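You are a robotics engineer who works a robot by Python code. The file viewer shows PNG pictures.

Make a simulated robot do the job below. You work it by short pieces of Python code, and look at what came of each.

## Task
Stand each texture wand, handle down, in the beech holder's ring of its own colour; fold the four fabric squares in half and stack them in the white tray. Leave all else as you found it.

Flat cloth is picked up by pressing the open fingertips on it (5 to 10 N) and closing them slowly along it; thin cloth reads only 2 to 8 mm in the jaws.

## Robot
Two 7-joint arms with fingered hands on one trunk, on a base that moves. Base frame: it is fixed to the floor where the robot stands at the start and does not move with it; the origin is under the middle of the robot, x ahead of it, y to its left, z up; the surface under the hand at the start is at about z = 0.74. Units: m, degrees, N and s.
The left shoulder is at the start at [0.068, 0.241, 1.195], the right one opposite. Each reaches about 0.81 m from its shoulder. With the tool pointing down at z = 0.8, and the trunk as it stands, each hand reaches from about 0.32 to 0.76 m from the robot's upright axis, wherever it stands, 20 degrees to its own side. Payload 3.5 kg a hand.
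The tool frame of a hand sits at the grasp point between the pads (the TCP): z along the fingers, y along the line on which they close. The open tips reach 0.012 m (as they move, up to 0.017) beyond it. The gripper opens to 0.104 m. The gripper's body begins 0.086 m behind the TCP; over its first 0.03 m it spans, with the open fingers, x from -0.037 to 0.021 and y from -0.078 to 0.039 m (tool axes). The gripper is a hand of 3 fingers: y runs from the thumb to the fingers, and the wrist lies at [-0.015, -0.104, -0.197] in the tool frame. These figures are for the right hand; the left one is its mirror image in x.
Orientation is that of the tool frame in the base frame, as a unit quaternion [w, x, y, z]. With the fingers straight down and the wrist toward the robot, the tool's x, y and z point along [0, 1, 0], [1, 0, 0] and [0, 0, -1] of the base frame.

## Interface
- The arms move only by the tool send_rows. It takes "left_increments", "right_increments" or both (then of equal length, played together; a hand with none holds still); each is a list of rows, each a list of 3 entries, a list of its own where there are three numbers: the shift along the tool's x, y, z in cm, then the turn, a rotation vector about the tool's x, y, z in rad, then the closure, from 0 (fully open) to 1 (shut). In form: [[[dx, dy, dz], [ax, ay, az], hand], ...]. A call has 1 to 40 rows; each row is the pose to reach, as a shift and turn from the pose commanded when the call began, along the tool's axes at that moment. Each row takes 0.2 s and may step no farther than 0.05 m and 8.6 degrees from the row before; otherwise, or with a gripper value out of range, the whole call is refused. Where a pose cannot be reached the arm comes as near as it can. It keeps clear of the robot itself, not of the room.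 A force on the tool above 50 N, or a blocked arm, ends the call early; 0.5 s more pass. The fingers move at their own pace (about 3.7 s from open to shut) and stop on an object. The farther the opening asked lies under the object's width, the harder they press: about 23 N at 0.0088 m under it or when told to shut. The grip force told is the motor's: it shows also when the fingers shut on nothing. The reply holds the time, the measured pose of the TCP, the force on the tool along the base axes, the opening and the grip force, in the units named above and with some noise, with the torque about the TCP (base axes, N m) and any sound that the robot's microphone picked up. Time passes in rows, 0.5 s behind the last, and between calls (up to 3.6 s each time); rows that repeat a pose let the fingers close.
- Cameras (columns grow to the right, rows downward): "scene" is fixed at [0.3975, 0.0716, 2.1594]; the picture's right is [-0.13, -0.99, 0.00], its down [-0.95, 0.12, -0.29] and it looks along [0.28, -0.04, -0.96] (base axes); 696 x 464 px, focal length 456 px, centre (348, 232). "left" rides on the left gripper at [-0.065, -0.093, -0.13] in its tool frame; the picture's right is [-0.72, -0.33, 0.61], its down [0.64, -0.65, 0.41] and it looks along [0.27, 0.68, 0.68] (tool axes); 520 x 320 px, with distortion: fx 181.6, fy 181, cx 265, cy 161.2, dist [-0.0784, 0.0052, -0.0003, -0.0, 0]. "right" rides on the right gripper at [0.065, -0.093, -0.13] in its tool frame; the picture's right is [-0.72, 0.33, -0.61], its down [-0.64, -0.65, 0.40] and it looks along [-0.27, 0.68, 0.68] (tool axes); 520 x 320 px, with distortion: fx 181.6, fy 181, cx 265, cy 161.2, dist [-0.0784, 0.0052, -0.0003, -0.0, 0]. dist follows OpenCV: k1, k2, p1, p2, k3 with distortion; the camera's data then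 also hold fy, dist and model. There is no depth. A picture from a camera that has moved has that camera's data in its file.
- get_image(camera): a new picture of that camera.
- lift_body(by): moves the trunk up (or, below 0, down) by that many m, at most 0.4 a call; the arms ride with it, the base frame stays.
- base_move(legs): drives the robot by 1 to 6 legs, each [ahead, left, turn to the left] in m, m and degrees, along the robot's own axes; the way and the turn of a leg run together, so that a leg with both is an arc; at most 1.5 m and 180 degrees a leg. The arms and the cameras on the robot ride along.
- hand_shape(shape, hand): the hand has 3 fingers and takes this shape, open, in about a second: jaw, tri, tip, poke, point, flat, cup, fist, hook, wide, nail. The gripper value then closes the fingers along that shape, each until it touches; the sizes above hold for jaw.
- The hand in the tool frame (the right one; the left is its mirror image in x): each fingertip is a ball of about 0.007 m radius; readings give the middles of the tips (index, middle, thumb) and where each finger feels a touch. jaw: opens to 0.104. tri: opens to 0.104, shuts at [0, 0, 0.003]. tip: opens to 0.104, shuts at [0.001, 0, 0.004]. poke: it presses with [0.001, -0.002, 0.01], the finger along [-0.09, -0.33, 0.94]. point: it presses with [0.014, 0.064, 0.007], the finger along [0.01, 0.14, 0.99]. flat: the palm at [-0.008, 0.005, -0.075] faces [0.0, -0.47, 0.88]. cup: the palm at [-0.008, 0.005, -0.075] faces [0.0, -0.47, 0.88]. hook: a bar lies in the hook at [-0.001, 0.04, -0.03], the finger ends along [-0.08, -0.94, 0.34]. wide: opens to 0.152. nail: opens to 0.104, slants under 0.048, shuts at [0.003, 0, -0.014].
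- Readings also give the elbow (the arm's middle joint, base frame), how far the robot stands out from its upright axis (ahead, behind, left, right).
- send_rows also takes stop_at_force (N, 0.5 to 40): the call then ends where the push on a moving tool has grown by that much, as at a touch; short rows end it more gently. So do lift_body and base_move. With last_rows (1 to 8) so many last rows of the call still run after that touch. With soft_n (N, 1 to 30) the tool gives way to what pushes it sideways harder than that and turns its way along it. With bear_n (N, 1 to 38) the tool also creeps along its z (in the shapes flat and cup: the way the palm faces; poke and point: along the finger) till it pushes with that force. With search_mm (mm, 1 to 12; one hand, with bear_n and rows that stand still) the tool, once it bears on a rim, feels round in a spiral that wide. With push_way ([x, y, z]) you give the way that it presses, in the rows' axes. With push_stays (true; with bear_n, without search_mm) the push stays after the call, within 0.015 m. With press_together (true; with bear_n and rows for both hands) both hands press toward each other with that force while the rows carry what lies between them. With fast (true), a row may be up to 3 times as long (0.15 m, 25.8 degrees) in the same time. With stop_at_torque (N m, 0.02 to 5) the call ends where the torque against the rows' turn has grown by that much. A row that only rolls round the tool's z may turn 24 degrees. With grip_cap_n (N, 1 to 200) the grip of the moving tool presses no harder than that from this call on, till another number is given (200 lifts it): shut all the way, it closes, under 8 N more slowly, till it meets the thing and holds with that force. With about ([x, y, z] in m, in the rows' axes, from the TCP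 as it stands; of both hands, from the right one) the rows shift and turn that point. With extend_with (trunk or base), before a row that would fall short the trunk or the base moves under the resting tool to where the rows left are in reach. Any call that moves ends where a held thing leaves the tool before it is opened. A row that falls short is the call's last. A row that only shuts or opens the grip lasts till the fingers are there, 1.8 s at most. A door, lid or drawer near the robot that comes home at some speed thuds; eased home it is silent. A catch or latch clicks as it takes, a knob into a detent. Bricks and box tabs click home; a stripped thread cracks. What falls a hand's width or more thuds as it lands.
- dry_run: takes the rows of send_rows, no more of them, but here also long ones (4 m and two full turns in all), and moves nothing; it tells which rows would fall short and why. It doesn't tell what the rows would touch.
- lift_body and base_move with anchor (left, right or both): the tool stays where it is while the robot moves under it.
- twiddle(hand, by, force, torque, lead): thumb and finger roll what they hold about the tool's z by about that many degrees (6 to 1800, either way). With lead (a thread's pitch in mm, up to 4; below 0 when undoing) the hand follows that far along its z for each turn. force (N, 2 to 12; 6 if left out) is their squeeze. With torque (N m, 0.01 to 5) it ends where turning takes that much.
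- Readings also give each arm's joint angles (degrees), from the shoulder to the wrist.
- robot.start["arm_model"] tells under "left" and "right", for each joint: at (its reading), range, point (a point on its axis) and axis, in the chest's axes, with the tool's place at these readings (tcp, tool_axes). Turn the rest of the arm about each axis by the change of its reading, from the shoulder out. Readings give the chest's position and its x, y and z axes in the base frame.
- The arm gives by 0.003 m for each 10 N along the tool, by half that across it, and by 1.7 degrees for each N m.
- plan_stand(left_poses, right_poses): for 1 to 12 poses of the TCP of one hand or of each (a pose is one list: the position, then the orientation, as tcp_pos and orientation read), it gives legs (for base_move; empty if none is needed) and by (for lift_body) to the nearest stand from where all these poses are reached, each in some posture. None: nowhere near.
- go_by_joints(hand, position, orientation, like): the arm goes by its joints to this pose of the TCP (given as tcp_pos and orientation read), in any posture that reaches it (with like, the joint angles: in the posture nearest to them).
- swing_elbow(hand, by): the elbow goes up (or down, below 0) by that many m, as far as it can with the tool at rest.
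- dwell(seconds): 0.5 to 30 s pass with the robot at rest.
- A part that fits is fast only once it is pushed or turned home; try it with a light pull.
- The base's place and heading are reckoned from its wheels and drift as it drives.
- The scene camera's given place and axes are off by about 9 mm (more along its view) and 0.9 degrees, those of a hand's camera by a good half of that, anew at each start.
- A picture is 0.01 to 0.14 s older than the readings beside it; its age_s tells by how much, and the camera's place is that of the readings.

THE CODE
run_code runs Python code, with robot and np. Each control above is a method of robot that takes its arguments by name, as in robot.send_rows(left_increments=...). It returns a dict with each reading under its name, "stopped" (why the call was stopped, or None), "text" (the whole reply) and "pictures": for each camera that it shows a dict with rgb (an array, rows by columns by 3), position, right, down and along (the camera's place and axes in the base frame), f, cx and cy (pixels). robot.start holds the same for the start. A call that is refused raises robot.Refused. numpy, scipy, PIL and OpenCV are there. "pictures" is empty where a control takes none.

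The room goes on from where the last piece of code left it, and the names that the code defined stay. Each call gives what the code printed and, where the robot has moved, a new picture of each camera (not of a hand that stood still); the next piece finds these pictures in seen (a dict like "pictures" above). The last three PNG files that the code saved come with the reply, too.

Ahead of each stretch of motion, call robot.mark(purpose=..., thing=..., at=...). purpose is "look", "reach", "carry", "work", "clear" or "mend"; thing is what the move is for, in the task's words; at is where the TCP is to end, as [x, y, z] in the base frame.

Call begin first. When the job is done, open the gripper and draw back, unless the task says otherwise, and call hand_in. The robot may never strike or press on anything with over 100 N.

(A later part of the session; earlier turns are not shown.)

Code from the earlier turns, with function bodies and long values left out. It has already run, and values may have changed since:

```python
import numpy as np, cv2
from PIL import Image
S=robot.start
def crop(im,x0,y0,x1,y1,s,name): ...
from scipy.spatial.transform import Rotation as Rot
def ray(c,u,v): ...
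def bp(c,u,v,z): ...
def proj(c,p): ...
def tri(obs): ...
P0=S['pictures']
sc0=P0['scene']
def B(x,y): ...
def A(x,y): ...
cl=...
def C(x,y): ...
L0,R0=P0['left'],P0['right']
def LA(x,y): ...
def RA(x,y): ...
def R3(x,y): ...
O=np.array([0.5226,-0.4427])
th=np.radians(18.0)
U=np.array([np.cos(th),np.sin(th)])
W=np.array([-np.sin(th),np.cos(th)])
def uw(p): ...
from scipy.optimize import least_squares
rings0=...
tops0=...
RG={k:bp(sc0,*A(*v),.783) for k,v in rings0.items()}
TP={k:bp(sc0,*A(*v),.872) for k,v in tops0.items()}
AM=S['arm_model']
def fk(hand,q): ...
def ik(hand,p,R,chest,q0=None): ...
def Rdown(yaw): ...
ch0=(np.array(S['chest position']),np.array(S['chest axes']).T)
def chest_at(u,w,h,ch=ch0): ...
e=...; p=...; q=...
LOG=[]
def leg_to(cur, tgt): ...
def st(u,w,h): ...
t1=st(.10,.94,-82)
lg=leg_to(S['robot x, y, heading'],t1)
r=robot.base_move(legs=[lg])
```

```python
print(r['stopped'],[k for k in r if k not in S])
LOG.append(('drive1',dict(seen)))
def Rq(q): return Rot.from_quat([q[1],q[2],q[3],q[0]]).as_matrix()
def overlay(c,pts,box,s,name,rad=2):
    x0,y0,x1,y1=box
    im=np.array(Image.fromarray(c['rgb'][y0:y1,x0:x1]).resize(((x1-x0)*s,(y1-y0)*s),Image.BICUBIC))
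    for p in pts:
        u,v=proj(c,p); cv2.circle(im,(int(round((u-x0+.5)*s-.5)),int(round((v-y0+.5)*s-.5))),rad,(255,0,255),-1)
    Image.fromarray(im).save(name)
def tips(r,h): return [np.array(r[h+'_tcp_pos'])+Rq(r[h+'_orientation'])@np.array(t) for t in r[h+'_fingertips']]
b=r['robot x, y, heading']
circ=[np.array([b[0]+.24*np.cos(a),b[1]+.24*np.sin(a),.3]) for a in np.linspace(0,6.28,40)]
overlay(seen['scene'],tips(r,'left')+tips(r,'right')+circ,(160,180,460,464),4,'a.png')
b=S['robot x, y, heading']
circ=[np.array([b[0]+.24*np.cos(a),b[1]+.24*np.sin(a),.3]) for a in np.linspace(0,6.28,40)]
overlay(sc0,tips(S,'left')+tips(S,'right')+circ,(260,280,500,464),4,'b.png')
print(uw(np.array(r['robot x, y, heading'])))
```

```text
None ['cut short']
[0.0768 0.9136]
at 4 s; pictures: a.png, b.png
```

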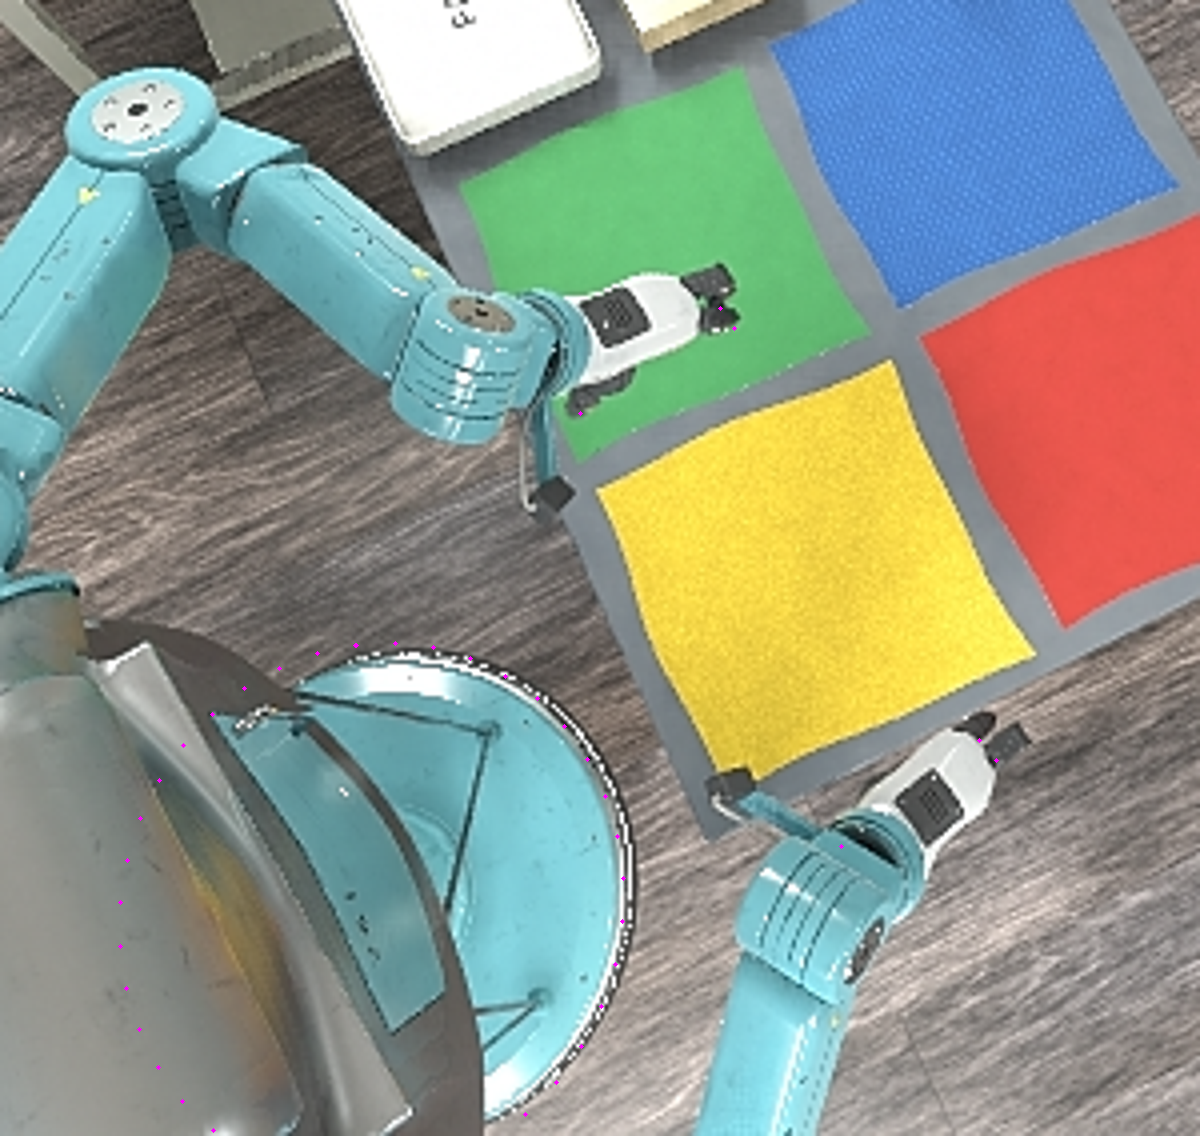

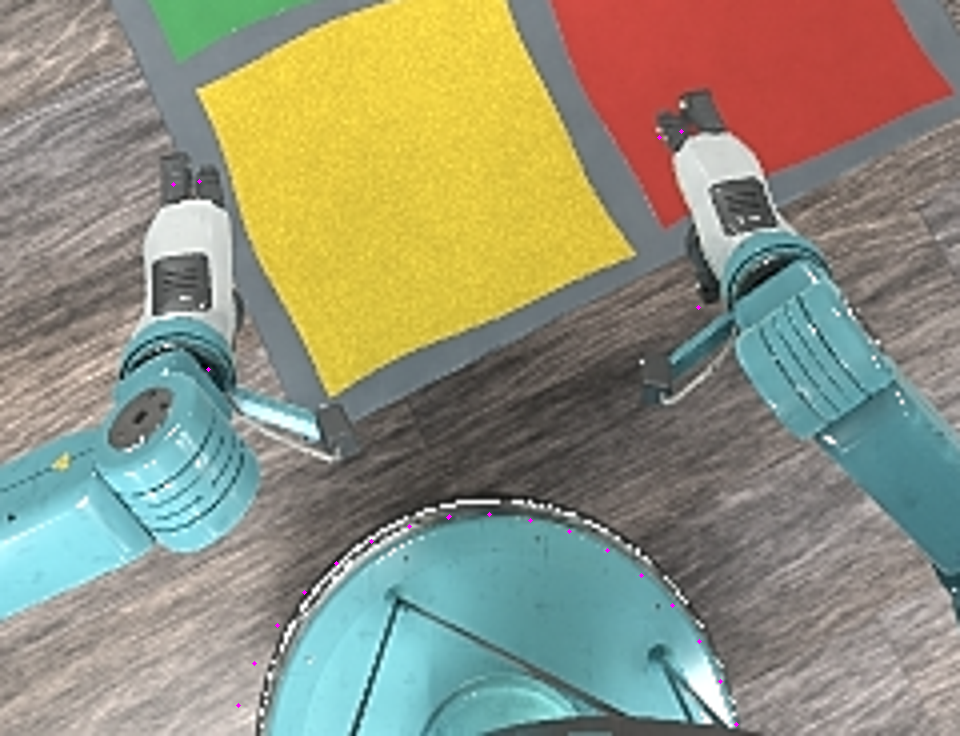

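```python
def qof(R):
    q=Rot.from_matrix(R).as_quat();return [float(q[3]),float(q[0]),float(q[1]),float(q[2])]
ps=[[*map(float,p[:2]),z]+qof(Rdown(18-90)) for p in [TP['orange'],TP['red'],RG['pink'],RG['white']] for z in (.85,1.0)]
pl=robot.plan_stand(left_poses=ps);print(pl['text'])
t2=st(.53,.815,-99)
lg=leg_to(r['robot x, y, heading'],t2);print(t2,lg)
r=robot.base_move(legs=[lg]);print(r['text'],r['stopped'])
print(uw(np.array(r['robot x, y, heading'])))
```

```text
legs: [[0.225, 0.375, 0.0]]
by: -0.1
(np.float64(0.7748111032208492), np.float64(0.4961900677992722), -81) [0.091362584309319, 0.45629961779069006, -16.099999999999994]
time_s: 6.5
left_tcp_pos: [1.007, 0.071, 0.9462]
left_orientation: [0.0, 0.997, 0.078, 0.0]
left_contact_force: [1.3, -0.5, 1.0]
left_moment: [0.15, 0.17, -0.11]
left_finger_gap: 0.1037
left_gripper_force: 0.0
left_shape: jaw
left_fingertips: [[-0.006, 0.0591, 0.0023], [0.0112, 0.0593, 0.0039], [0.0001, -0.0592, 0.0015]]
left_joint angles: [57.1, 42.2, -55.3, 129.8, 33.7, -98.1, 65.1]
left_elbow: [1.234, 0.31, 1.051]
right_tcp_pos: [0.6825, 0.0216, 0.8742]
right_orientation: [-0.002, 0.997, 0.078, 0.0]
right_contact_force: [0.3, -0.2, 0.0]
right_moment: [0.03, 0.04, -0.02]
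right_finger_gap: 0.1036
right_gripper_force: 0.1
right_shape: jaw
right_fingertips: [[0.0056, 0.0573, 0.0036], [-0.0111, 0.0595, 0.0043], [-0.0011, -0.059, 0.0018]]
right_joint angles: [22.8, 18.4, -26.0, 125.4, 5.8, -97.7, 31.9]
right_elbow: [0.48, 0.283, 0.921]
trunk travel left (down, up): [-0.291, 0.463]
robot x, y, heading: [0.7717, 0.5003, -81.0]
stands out: [0.54, 0.24, 0.5, 0.39]
chest position: [0.7802, 0.4525, 1.1973]
chest axes: [[0.1555, -0.9787, -0.1343], [0.9876, 0.1569, 0.0003], [0.0208, -0.1327, 0.9909]] None
[0.5283 0.8199]
at 6 s; pictures: scene, right, left
```

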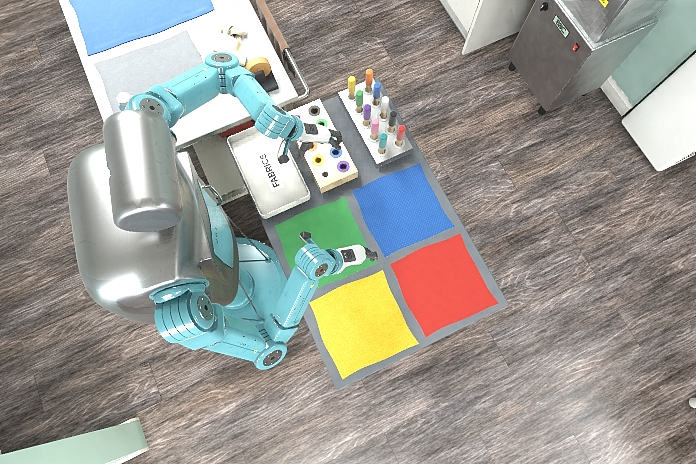

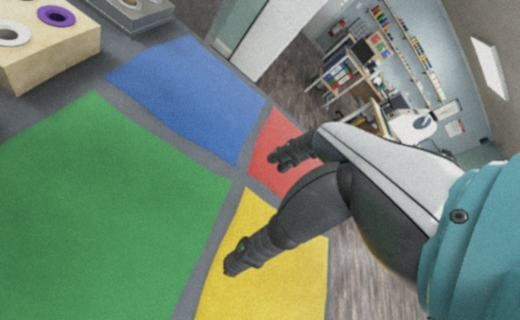

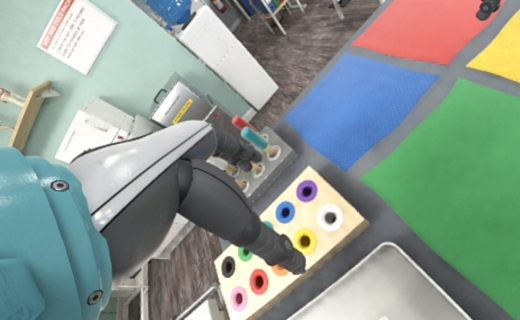

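```python
LOG.append(('stand1',dict(seen)));r_stand1=r
crop(seen['left']['rgb'],190,100,390,320,6,'a.png')
crop(seen['right']['rgb'],0,0,200,120,6,'b.png')
overlay(seen['left'],list(RG.values())+list(TP.values())+tips(r,'left'),(190,100,390,320),4,'c.png')
```

```text
at 6 s; pictures: a.png, b.png, c.png
```

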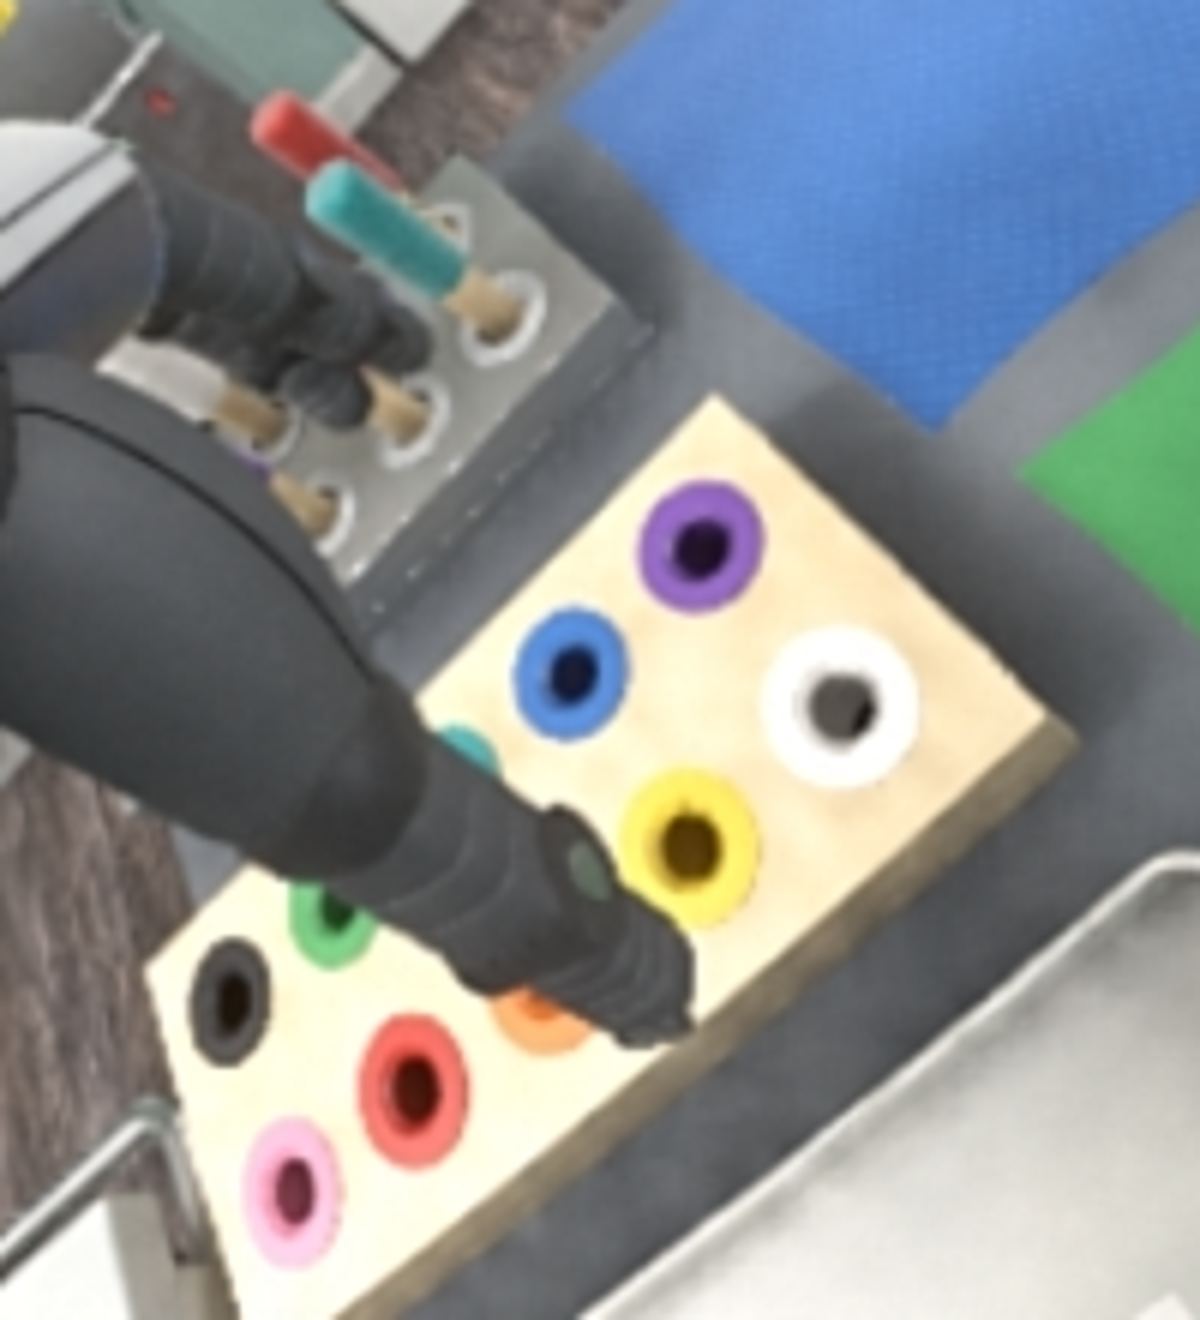

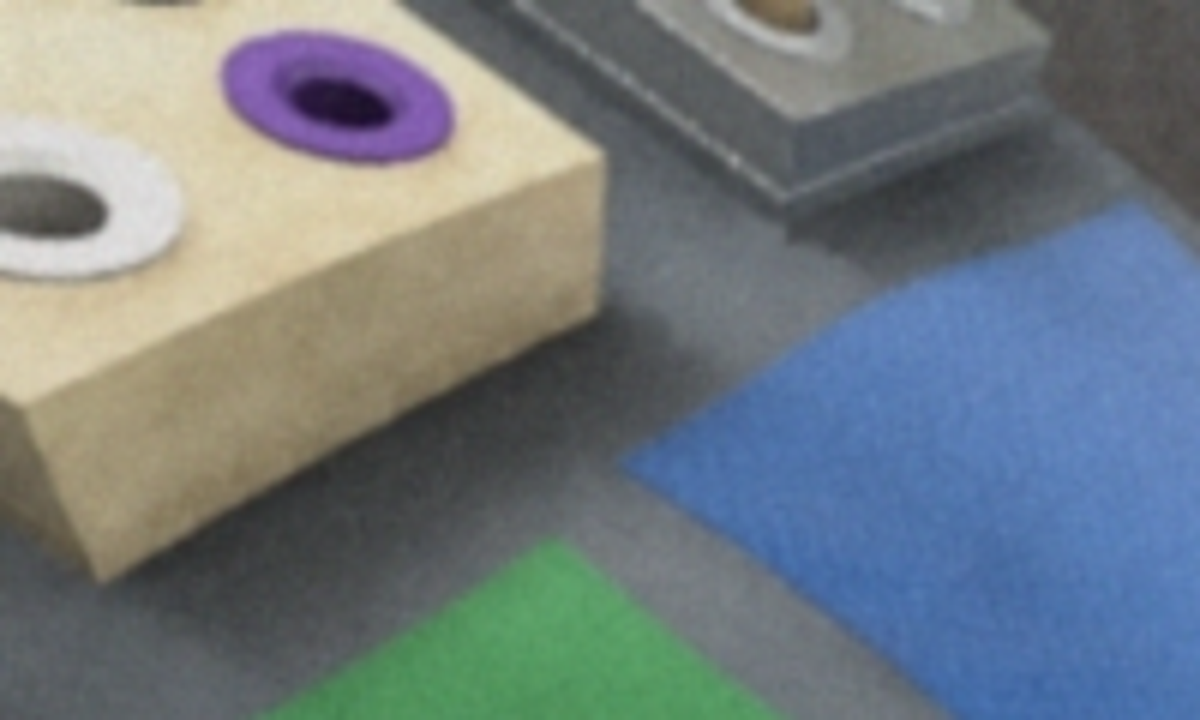

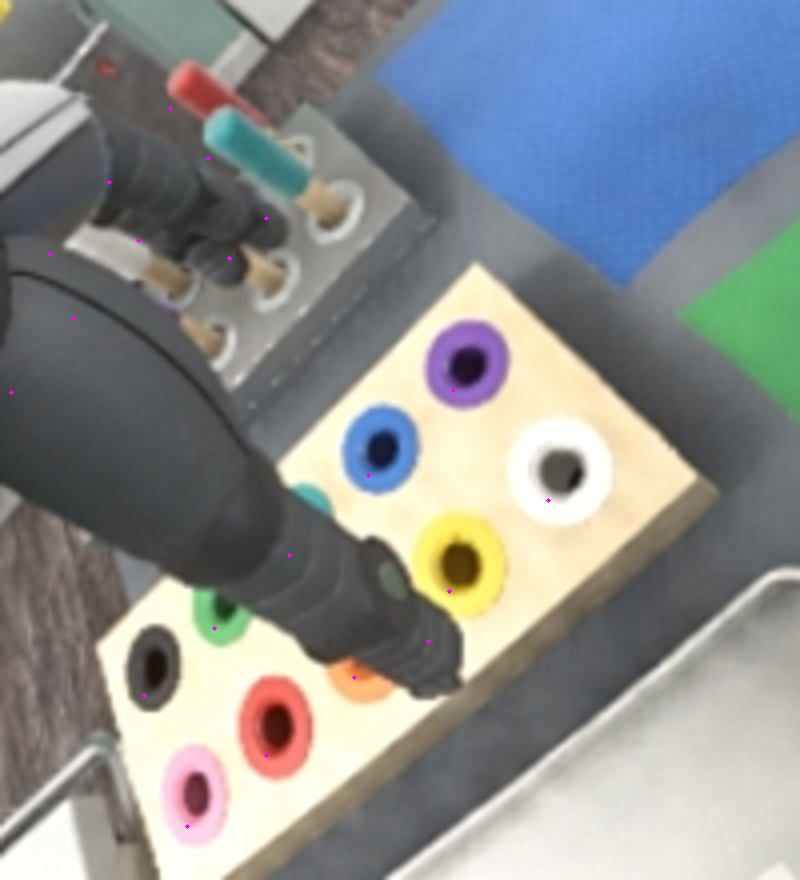

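```python
from scipy.ndimage import map_coordinates, gaussian_filter1d
def projN(c,P):
    q=np.asarray(P,float).reshape(-1,3)-c['position']
    z=q@c['along'];x=q@c['right']/z;y=q@c['down']/z
    if 'dist' in c:
        k=c['dist'];r=x*x+y*y;s=1+k[0]*r+k[1]*r*r+k[4]*r**3
        xx=x*s+2*k[2]*x*y+k[3]*(r+2*x*x); yy=y*s+k[2]*(r+2*y*y)+2*k[3]*x*y
        return np.c_[c['f']*xx+c['cx'],c['fy']*yy+c['cy']]
    return np.c_[c['f']*x+c['cx'],c['f']*y+c['cy']]
def samp(c,P):
    uv=projN(c,P);im=c['rgb'].astype(float)
    return np.stack([map_coordinates(im[...,k],[uv[:,1],uv[:,0]],order=1,mode='nearest') for k in range(3)],-1)
# views: label -> dict(cam=name,pic=picture,stand=id)
VW={}
for lab,(n,stn) in {'s':(0,0),'d':(1,1),'a':(2,2)}.items():
    for cam in ('left','right'): VW[lab+cam[0]]=dict(cam=cam,pic=LOG[n][1][cam],stand=stn)
VW['sc']=dict(cam='scene',pic=sc0,stand=2)
OB=[] # (view,landmark,u,v,sigma)
def add(view,d,f,s=.5):
    for k,q in d.items(): OB.append((view,k,*f(*q),s))
for k,v in cl.items(): add('sc',{k+str(i):q for i,q in enumerate(v)},B)   # 0:+u+w 1:+u-w 2:-u-w 3:-u+w
add('sc',{'R'+k:v for k,v in rings0.items()},A,.3)
add('sc',{'T'+k:v for k,v in tops0.items()},A,.5)
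add('sc',{'H0':(381,355),'H1':(597,262),'H2':(828,700),'H3':(604,797),'K0':(707,222),'K2':(1158,553),'K3':(940,652)},A,.6)
add('sl',{'yellow0':(897,522),'yellow1':(1102,258),'yellow2':(1549,361),'yellow3':(1238,792),'green0':(738,405),'green1':(874,224),'green2':(1067,257),'green3':(872,510),'blue0':(888,205),'blue2':(1246,6),'blue3':(1083,228),'red0':(1115,228)},R3)
add('sl',{'H2':(533,240),'Rpurple':(474,279),'Rblue':(431,280),'Ryellow':(381,348),'Rred':(315,342),'Tyellow':(358,68),'Tteal':(527,8)},LA)
add('sr',{'yellow0':(303,95),'yellow1':(678,331),'yellow2':(549,689),'green3':(326,74),'green1':(740,162),'green2':(683,307),'red0':(715,347),'red3':(610,689),'red2':(951,786),'blue0':(764,177),'blue3':(717,320)},R3)
add('sr',{'H2':(572,250),'Rpurple':(536,192),'Tteal':(786,232),'Tyellow':(762,118)},RA)
f6=lambda x0,y0,s:(lambda x,y:(x0+x/s-.5,y0+y/s-.5))
add('al',{'Rpurple':(701,545),'Rblue':(571,673),'Rwhite':(840,707),'Ryellow':(690,847),'Rred':(413,1091),'Rpink':(293,1192),'Rblack':(230,1002)},f6(190,100,6),.3)
add('al',{'H2':(714,393),'H3':(1046,716),'H1':(144,970),'blue0':(938,436),'blue1':(564,118),'green1':(1015,472),'Tteal':(330,188),'Tred':(277,116),'K3':(614,295),'K2':(460,155)},f6(190,100,6))
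add('ar',{'Rpurple':(338,96),'H2':(606,155),'H3':(24,405),'blue0':(619,463),'blue1':(1131,199),'green1':(556,537),'K3':(795,122),'K2':(1050,43)},f6(0,0,6))
for v,nm in (('dl','a.png'),('dr','b.png')): crop(VW[v]['pic']['rgb'],0,0,520,320,3,nm)
im=np.hstack([VW['al']['pic']['rgb'][:,300:],VW['ar']['pic']['rgb'][:,150:370]]);crop(im,0,0,440,320,3,'c.png')
```

```text
at 6 s; pictures: a.png, b.png, c.png
```

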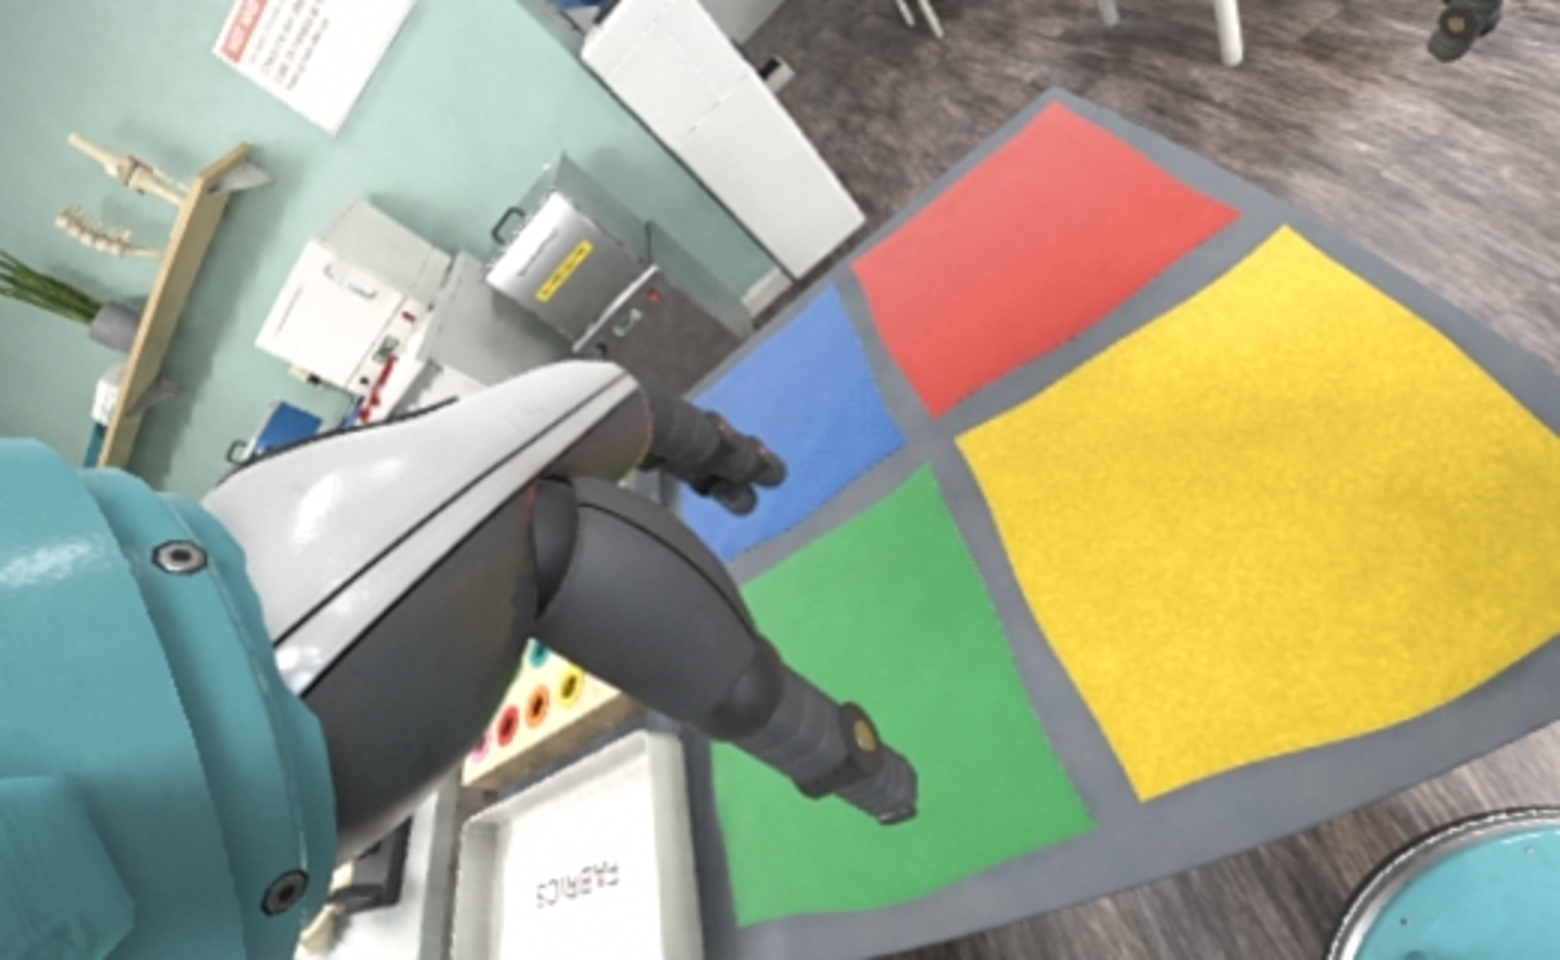

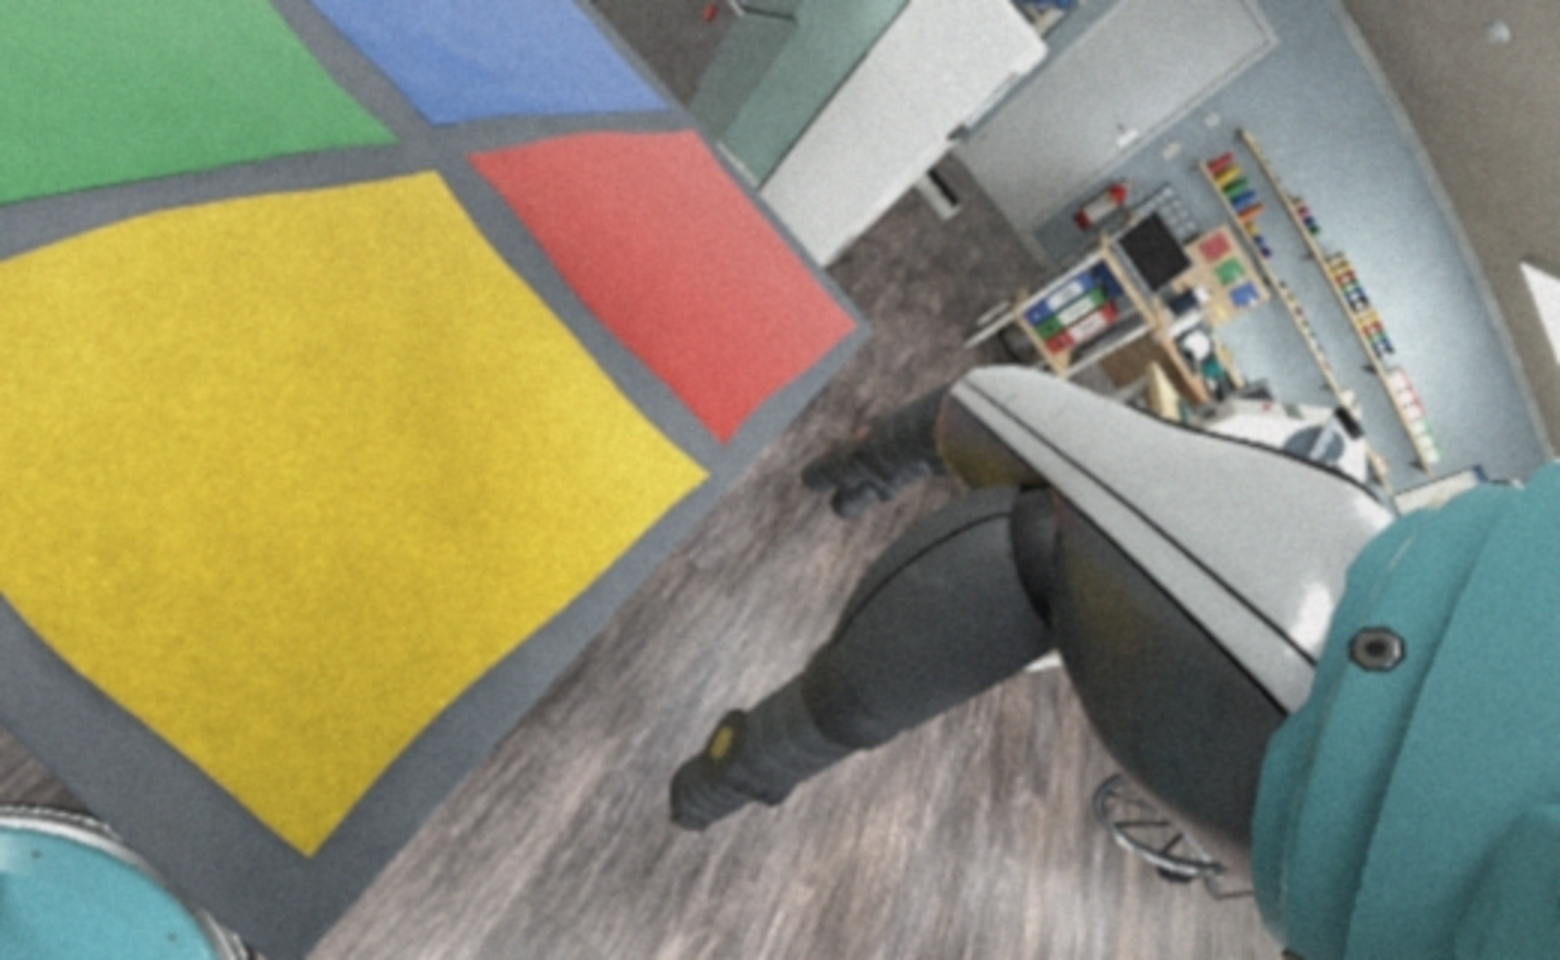

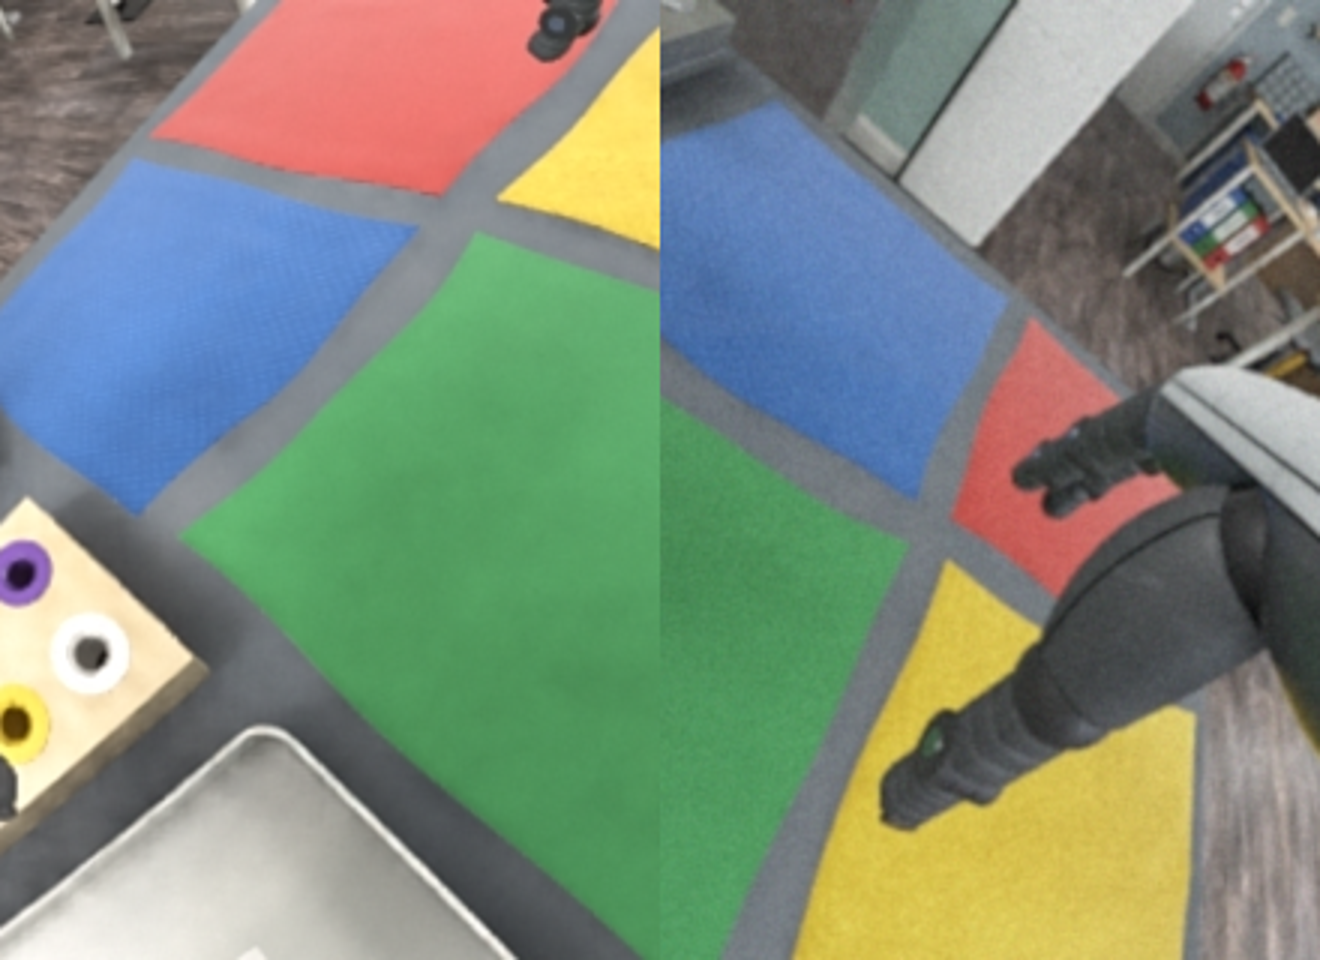

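```python
add('dl',{'red2':(1058,99),'red3':(1243,213),'red0':(935,419),'red1':(851,265),'blue2':(833,285),'blue3':(906,441),'yellow1':(955,438),'yellow2':(1285,224),'yellow0':(1143,802),'green2':(930,463),'green3':(1096,829),'green0':(738,928),'Ryellow':(569,687),'Rorange':(538,706),'Rred':(507,725)},R3)
add('dr',{'green2':(400,142),'blue3':(434,125),'blue2':(673,107),'red0':(467,156),'red1':(693,130),'red2':(857,325),'red3':(725,445),'yellow1':(437,171),'yellow2':(711,475),'yellow3':(311,858)},R3)
add('al',{'red1':(150,136),'red0':(443,196),'blue2':(134,158),'blue3':(419,227),'yellow1':(496,200),'green2':(477,232)},f6(300,0,3))
add('ar',{'blue2':(1008,299),'blue3':(918,501),'red1':(1031,317),'red0':(951,520),'green2':(909,544),'yellow1':(947,559),'yellow2':(1196,713)},f6(150-220,0,3))
def camc(pic,d,sd=None,piv=None):
    c=dict(pic);M=np.c_[pic['right'],pic['down'],pic['along']]
    u_,_,vt=np.linalg.svd(M);M=u_@vt
    p=pic['position']+M@d[:3];M=M@Rot.from_rotvec(d[3:6]).as_matrix()
    if sd is not None:
        Rz=Rot.from_rotvec([0,0,sd[2]]).as_matrix();pv=np.array([.7,.2,0])
        p=Rz@(p-pv)+pv+[sd[0],sd[1],0];M=Rz@M
    c['position']=p;c['right'],c['down'],c['along']=M.T;return c
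CAL={'left':np.zeros(6),'right':np.zeros(6),'scene':np.zeros(6)};SD={0:np.zeros(3),1:np.zeros(3),2:np.zeros(3)};LM={}
TIPOB=[] # (cam, picture, world point, u,v,sigma)
def grp(k):
    if k[0] in 'RTHK': return k[0]
    if k[0] in 'rgby' and k[-1] in '0123': return 'C'
    return None
ZG={'R':.783,'T':.872,'H':.781,'K':.777,'C':.735}
REF=2
def vcam(v): return camc(VW[v]['pic'],CAL[VW[v]['cam']],None if VW[v]['cam']=='scene' else SD[VW[v]['stand']])
def BA(verbose=True):
    names=sorted({o[1] for o in OB})
    for k in names:
        if k not in LM:
            o=[o for o in OB if o[1]==k][0];LM[k]=bp(vcam(o[0]),o[2],o[3],ZG.get(grp(k),.78))
    sts=[s for s in SD if s!=REF];gs=list(ZG)
    x0=np.r_[CAL['left'],CAL['right'],CAL['scene'],np.ravel([SD[s] for s in sts]),[ZG[g] for g in gs],np.ravel([LM[k] for k in names])]
    byv={v:[o for o in OB if o[0]==v] for v in VW};byv={v:o for v,o in byv.items() if o}
    def unpack(x):
        CAL['left'],CAL['right'],CAL['scene']=x[:6].copy(),x[6:12].copy(),x[12:18].copy();i=18
        for s in sts: SD[s]=x[i:i+3].copy();i+=3
        for g in gs: ZG[g]=x[i];i+=1
        for k in names: LM[k]=x[i:i+3].copy();i+=3
    def res(x):
        unpack(x);o=[]
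        for v,ob in byv.items():
            o.append(((projN(vcam(v),[LM[q[1]] for q in ob])-[q[2:4] for q in ob])/np.array([[q[4]] for q in ob])).ravel())
        for cam,pic,p,u,v,s in TIPOB: o.append((proj(camc(pic,CAL[cam]),p)-(u,v))/s)
        for cam in ('left','right'): o.append(CAL[cam]/([.003]*3+[.006]*3))
        o.append(CAL['scene']/([.02]*3+[.02]*3))
        for s in sts: o.append(SD[s]/[.02,.02,.03])
        o.append([(LM[k][2]-ZG[grp(k)])/.0003 for k in names if grp(k)])
        return np.concatenate(o)
    s=least_squares(res,x0,loss='soft_l1',f_scale=2,x_scale=.001,max_nfev=40);unpack(s.x)
    cov=np.linalg.pinv(s.jac.T@s.jac);sd=np.sqrt(np.diag(cov))
    if verbose:
        for i,cam in enumerate(('left','right','scene')): print(cam,np.round(CAL[cam][:3]*1000,1),np.round(np.degrees(CAL[cam][3:]),2),'+-',np.round(sd[6*i:6*i+3]*1000,1),np.round(np.degrees(sd[6*i+3:6*i+6]),2))
        print(SD,{g:round(z,4) for g,z in ZG.items()})
        for v,ob in byv.items():
            e=projN(vcam(v),[LM[q[1]] for q in ob])-[q[2:4] for q in ob]
            print(v,'rms',np.round(np.sqrt((e**2).mean()),2),[(q[1],np.round(x,1).tolist()) for q,x in zip(ob,e) if np.linalg.norm(x)>1.2])
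    return {k:sd[len(x0)-3*len(names)+3*i:][:3] for i,k in enumerate(names)}
sdv=BA()
for k in sorted(LM):
    if k[0] in 'RT': print(k,LM[k],uw(LM[k]),np.round(sdv[k]*1000,1))
overlay(vcam('al'),tips(r,'left'),(230,130,320,290),8,'a.png',3)
overlay(vcam('ar'),tips(r,'right'),(210,130,310,290),8,'b.png',3)
```

```text
left [1.5 0.6 0.1] [ 0.    0.01 -0.13] +- [2.5 2.3 2.2] [0.16 0.13 0.17]
right [ 0.3 -1.2 -0.6] [ 0.04  0.31 -0.08] +- [2.2 2.4 2.2] [0.17 0.14 0.18]
scene [ 1.6 -7.7 -6.5] [-0.7   0.1   0.97] +- [ 9.5  9.1 14.9] [0.34 0.36 0.25]
{0: array([-0.0072, -0.0047,  0.006 ]), 1: array([-0.0038,  0.0005,  0.0093]), 2: array([0., 0., 0.])} {'R': np.float64(0.7846), 'T': np.float64(0.8752), 'H': np.float64(0.7831), 'K': np.float64(0.7704), 'C': np.float64(0.7361)}
sl rms 0.35 []
sr rms 0.37 []
dl rms 0.3 []
dr rms 0.32 []
al rms 0.26 []
ar rms 0.31 []
sc rms 0.25 []
Rblack [1.24   0.0694 0.7846] [0.8405 0.2653] [5.7 2.9 4. ]
Rblue [1.076  0.0177 0.7846] [0.6686 0.2668] [3.9 2.8 4. ]
Rgreen [1.1855 0.052  0.7846] [0.7833 0.2657] [5.2 3.  4. ]
Rorange [1.1109 0.096  0.7846] [0.726  0.3305] [4.4 2.6 4. ]
Rpink [1.2202 0.1308 0.7846] [0.8406 0.3298] [5.5 2.7 4. ]
Rpurple [1.0211 0.0007 0.7846] [0.6111 0.2676] [3.4 2.8 4. ]
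Rred [1.166  0.1137 0.7846] [0.7838 0.3303] [4.9 2.6 4. ]
Rteal [1.1306 0.0349 0.7846] [0.7259 0.2663] [4.6 2.9 4. ]
Rwhite [1.0022 0.0623 0.7847] [0.6122 0.3321] [3.2 2.4 4. ]
Ryellow [1.0562 0.0795 0.7847] [0.6689 0.3317] [3.7 2.5 4. ]
Tblack [ 1.1377 -0.1783  0.8752] [0.6667 0.0614] [5.  4.9 3.3]
Tblue [ 1.2483 -0.1448  0.8752] [0.7822 0.059 ] [6.2 4.7 3.3]
Tgreen [ 1.2287 -0.0833  0.8752] [0.7826 0.1236] [5.9 4.1 3.3]
Torange [ 1.3021 -0.1277  0.8752] [0.8387 0.0587] [6.8 4.7 3.3]
Tpink [ 1.1197 -0.1173  0.8752] [0.6684 0.1249] [4.8 4.3 3.3]
Tpurple [ 1.174  -0.1003  0.8752] [0.7254 0.1244] [5.3 4.2 3.3]
Tred [ 1.0827 -0.1957  0.8752] [0.609  0.0618] [4.3 4.9 3.2]
Tteal [ 1.0643 -0.1353  0.8751] [0.6102 0.125 ] [4.  4.2 3.2]
Twhite [ 1.1937 -0.1614  0.8752] [0.7252 0.0602] [5.6 4.8 3.3]
Tyellow [ 1.2832 -0.0656  0.8752] [0.8399 0.1236] [6.5 3.9 3.3]
at 6 s; pictures: a.png, b.png
```

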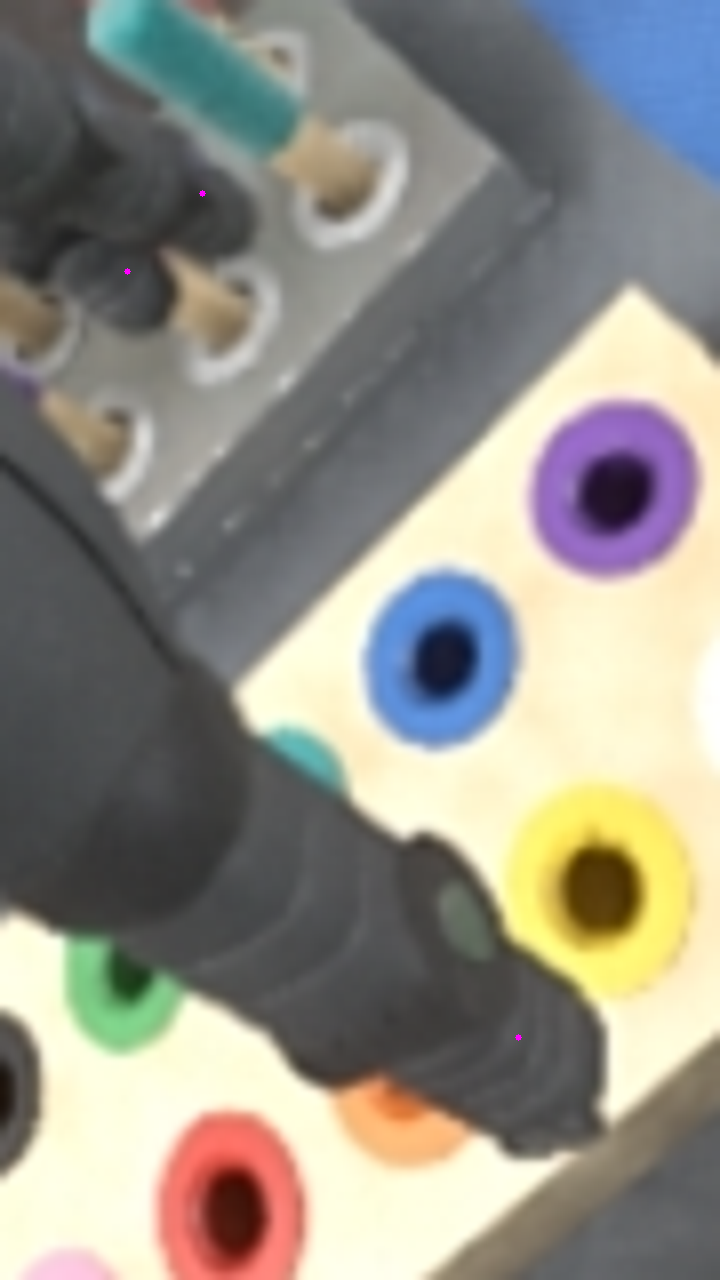

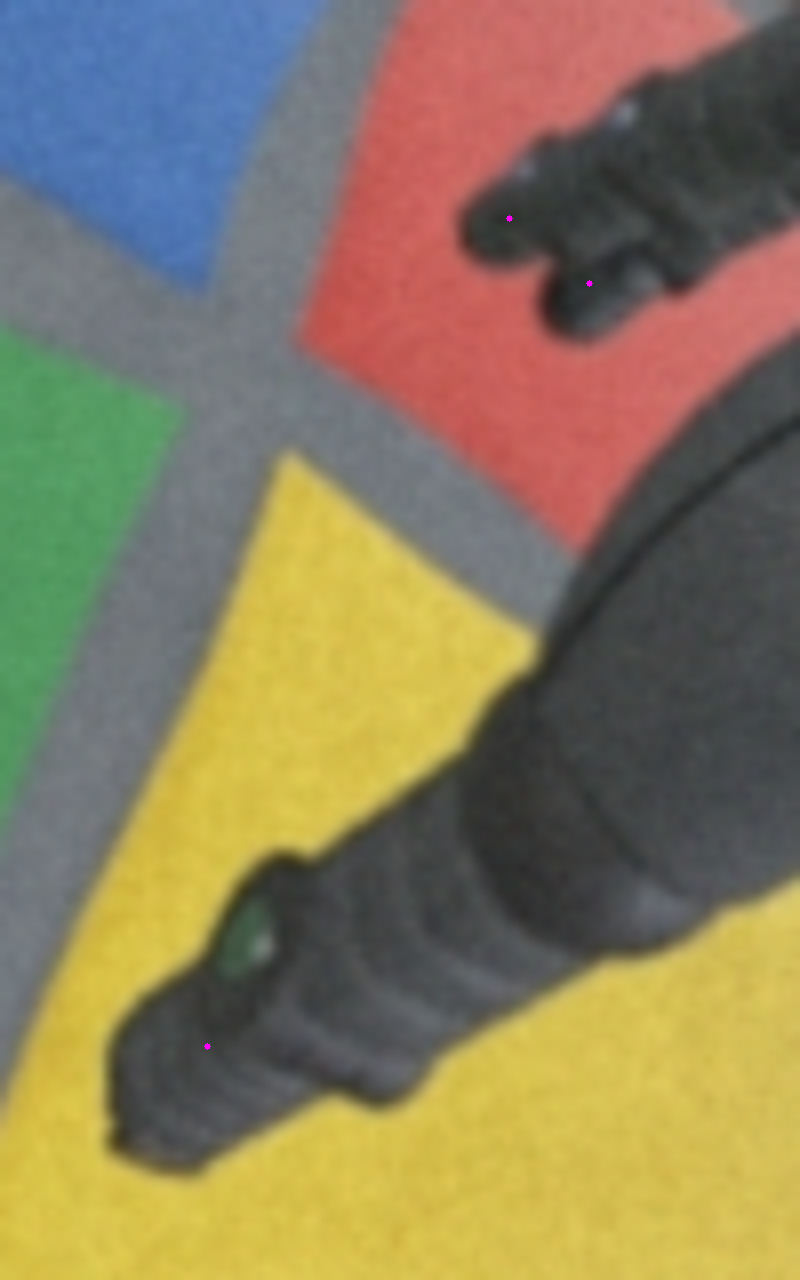

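```python
from scipy.spatial.transform import Slerp
def pose(h,rr=None):
    rr=rr or r
    return np.array(rr[h+'_tcp_pos'],float),Rq(rr[h+'_orientation'])
def curve(pts,rad=.03):
    pts=[np.array(p,float) for p in pts];out=[pts[0]]
    for i in range(1,len(pts)-1):
        a,b,c=pts[i-1:i+2];la,lc=np.linalg.norm(a-b),np.linalg.norm(c-b)
        ri=rad[i-1] if np.ndim(rad) else rad
        da=min(ri,la*(1 if i==1 else .5));dc=min(ri,lc*(1 if i==len(pts)-2 else .5))
        p0=b+(a-b)/la*da;p2=b+(c-b)/lc*dc
        for t in np.linspace(0,1,16): out.append((1-t)**2*p0+2*t*(1-t)*b+t*t*p2)
    out.append(pts[-1]);out=np.array(out)
    s=np.r_[0,np.cumsum(np.linalg.norm(np.diff(out,axis=0),axis=1))]
    return out,s
def ease(n,a=.3):
    t=(np.arange(400)+.5)/400;v=np.minimum(1,np.minimum(t,1-t)/a+.12);s=np.r_[0,np.cumsum(v)];s/=s[-1]
    return np.interp(np.arange(1,n+1)/n,np.linspace(0,1,401),s)
def traj(pts,R0,R1,v=.15,rad=.03,n=None,nmin=2):
    o,s=curve(pts,rad);ang=np.degrees(Rot.from_matrix(R1@R0.T).magnitude())
    if n is None: n=max(nmin,int(np.ceil(s[-1]*1.33/(v*.2))),int(np.ceil(ang*1.33/7.5)))
    f=ease(n);P=np.stack([np.interp(f*s[-1],s,o[:,k]) for k in range(3)],1)
    Rs=Slerp([0,1],Rot.from_matrix([R0,R1]))(np.clip(f,0,1)).as_matrix()
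    return list(P),list(Rs)
def rows(h,P,Rs,g,start=None):
    p0,R0=start or pose(h);g=np.broadcast_to(g,len(P))
    return [[[float(x) for x in R0.T@(p-p0)*100],[float(x) for x in Rot.from_matrix(R0.T@R).as_rotvec()],float(c)] for p,R,c in zip(P,Rs,g)]
def show(hs=('left',)):
    for h in hs:
        print(h,r[h+'_tcp_pos'],'uw',uw(np.array(r[h+'_tcp_pos'])),r[h+'_orientation'],'F',r[h+'_contact_force'],'gap',r[h+'_finger_gap'],'gf',r[h+'_gripper_force'],'q',r[h+'_joint angles'],'elbow',r[h+'_elbow'])
    ex={k:r[k] for k in r if k not in S}
    print('t',r['time_s'],'stopped',r['stopped'],ex)
def go(h,pts,g,R1=None,v=.15,rad=.03,n=None,hold=0,dry=False,**kw):
    global r
    p0,R0=pose(h);R1=R0 if R1 is None else R1
    P,Rs=traj([p0]+list(pts),R0,R1,v,rad,n);P+=[P[-1]]*hold;Rs+=[Rs[-1]]*hold
    rw=rows(h,P,Rs,g(len(P)) if callable(g) else g)
    if dry: print(robot.dry_run(**{h+'_increments':rw})['text']);return
    r=robot.send_rows(**{h+'_increments':rw},**kw);return r
def gap(x): return float(np.clip(1-x/.104,0,1))
RW=Rdown(18-95)
OFF=np.array([.0015,.001,0])  # wand axis in the left tool frame
def over(p,z): return np.r_[(p-RW@OFF)[:2],z]
for k in ['orange','red','yellow']:
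    go('left',[over(LM['T'+k],.93),over(LM['T'+k],.858)],gap(.04),RW,v=.2,dry=True)
go('left',[over(LM['Rwhite'],.93),over(LM['Rpink'],.93),over(LM['Rpink'],.86)],gap(.04),RW,v=.2,dry=True)
```

```text
every row is in reach
left fingertips at the last pose, as now bent (base frame): [[1.308, -0.185, 0.855], [1.325, -0.182, 0.854], [1.288, -0.069, 0.856]]
every row is in reach
left fingertips at the last pose, as now bent (base frame): [[1.089, -0.253, 0.855], [1.106, -0.25, 0.854], [1.068, -0.138, 0.856]]
every row is in reach
left fingertips at the last pose, as now bent (base frame): [[1.289, -0.123, 0.855], [1.306, -0.12, 0.854], [1.269, -0.007, 0.856]]
every row is in reach
left fingertips at the last pose, as now bent (base frame): [[1.226, 0.074, 0.857], [1.243, 0.077, 0.856], [1.205, 0.189, 0.858]]
at 6 s; pictures: scene
```

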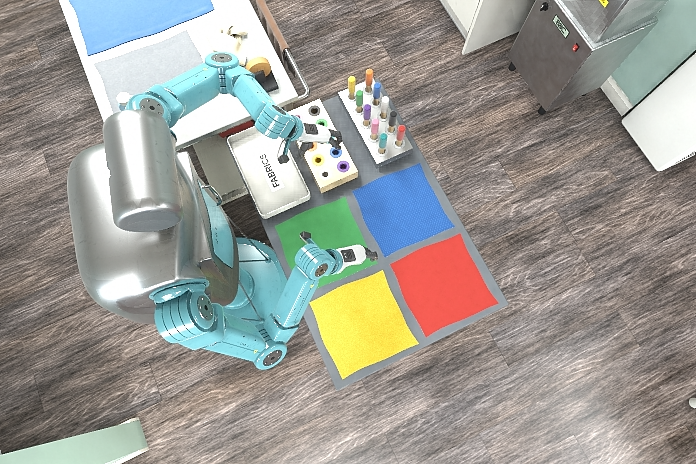

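```python
def mark(p,t,at): robot.mark(purpose=p,thing=t,at=[float(x) for x in at])
tg=over(LM['Tpink'],.905)
mark('reach','pink texture wand',over(LM['Tpink'],.86))
go('left',[over(LM['Tpink'],.925)*.85+.15*np.r_[pose('left')[0][:2],.95],tg],gap(.04),RW,n=11)
show();print(tg,r['left_fingertips'])
```

```text
left [1.1191, -0.1167, 0.9053] uw [0.668  0.1257] [-0.001, 0.993, 0.114, 0.0] F [0.9, -0.9, 0.8] gap 0.0399 gf 0.1 q [67.2, 31.1, -53.8, 73.6, 37.5, -69.4, 37.9] elbow [1.194, 0.254, 1.072]
t 9.0 stopped None {"left joints allow a turn about the tool's z of": [60.0, -70.0]}
[ 1.118  -0.1167  0.905 ] [[-0.0057, 0.0268, 0.0047], [0.0109, 0.0273, 0.0038], [0.0001, -0.0284, 0.0028]]
at 9 s; pictures: scene, left
```

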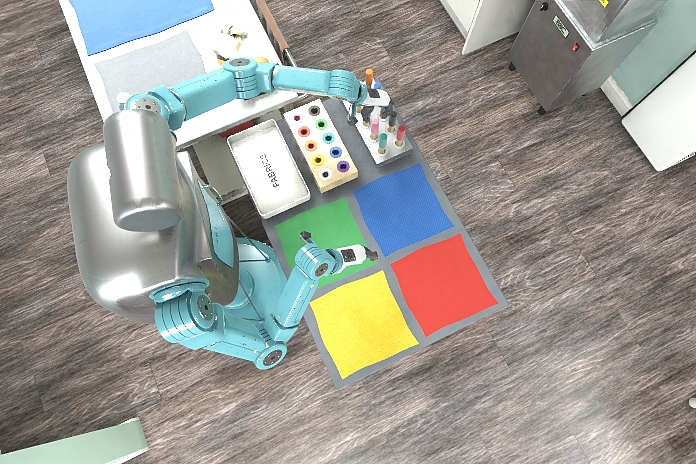

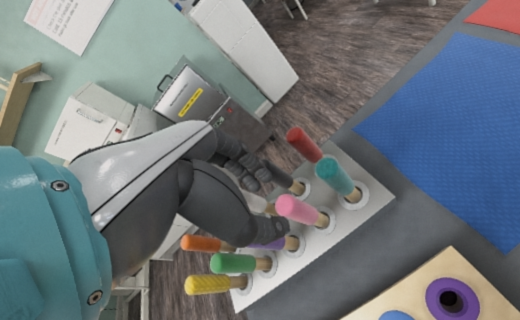

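```python
VW['b']=dict(cam='left',pic=seen['left'],stand=2);r_b=r
pts=[LM[k] for k in LM if k[0] in 'RTHK']+[np.r_[LM[k][:2],ZG['K']] for k in LM if k[0]=='T']+[LM[k] for k in ('blue0','blue1','blue2','red1')]
overlay(vcam('b'),pts+tips(r,'left'),(170,110,400,320),6,'a.png')
overlay(vcam('b'),pts,(340,0,520,320),4,'b.png')
```

```text
at 9 s; pictures: a.png, b.png
```

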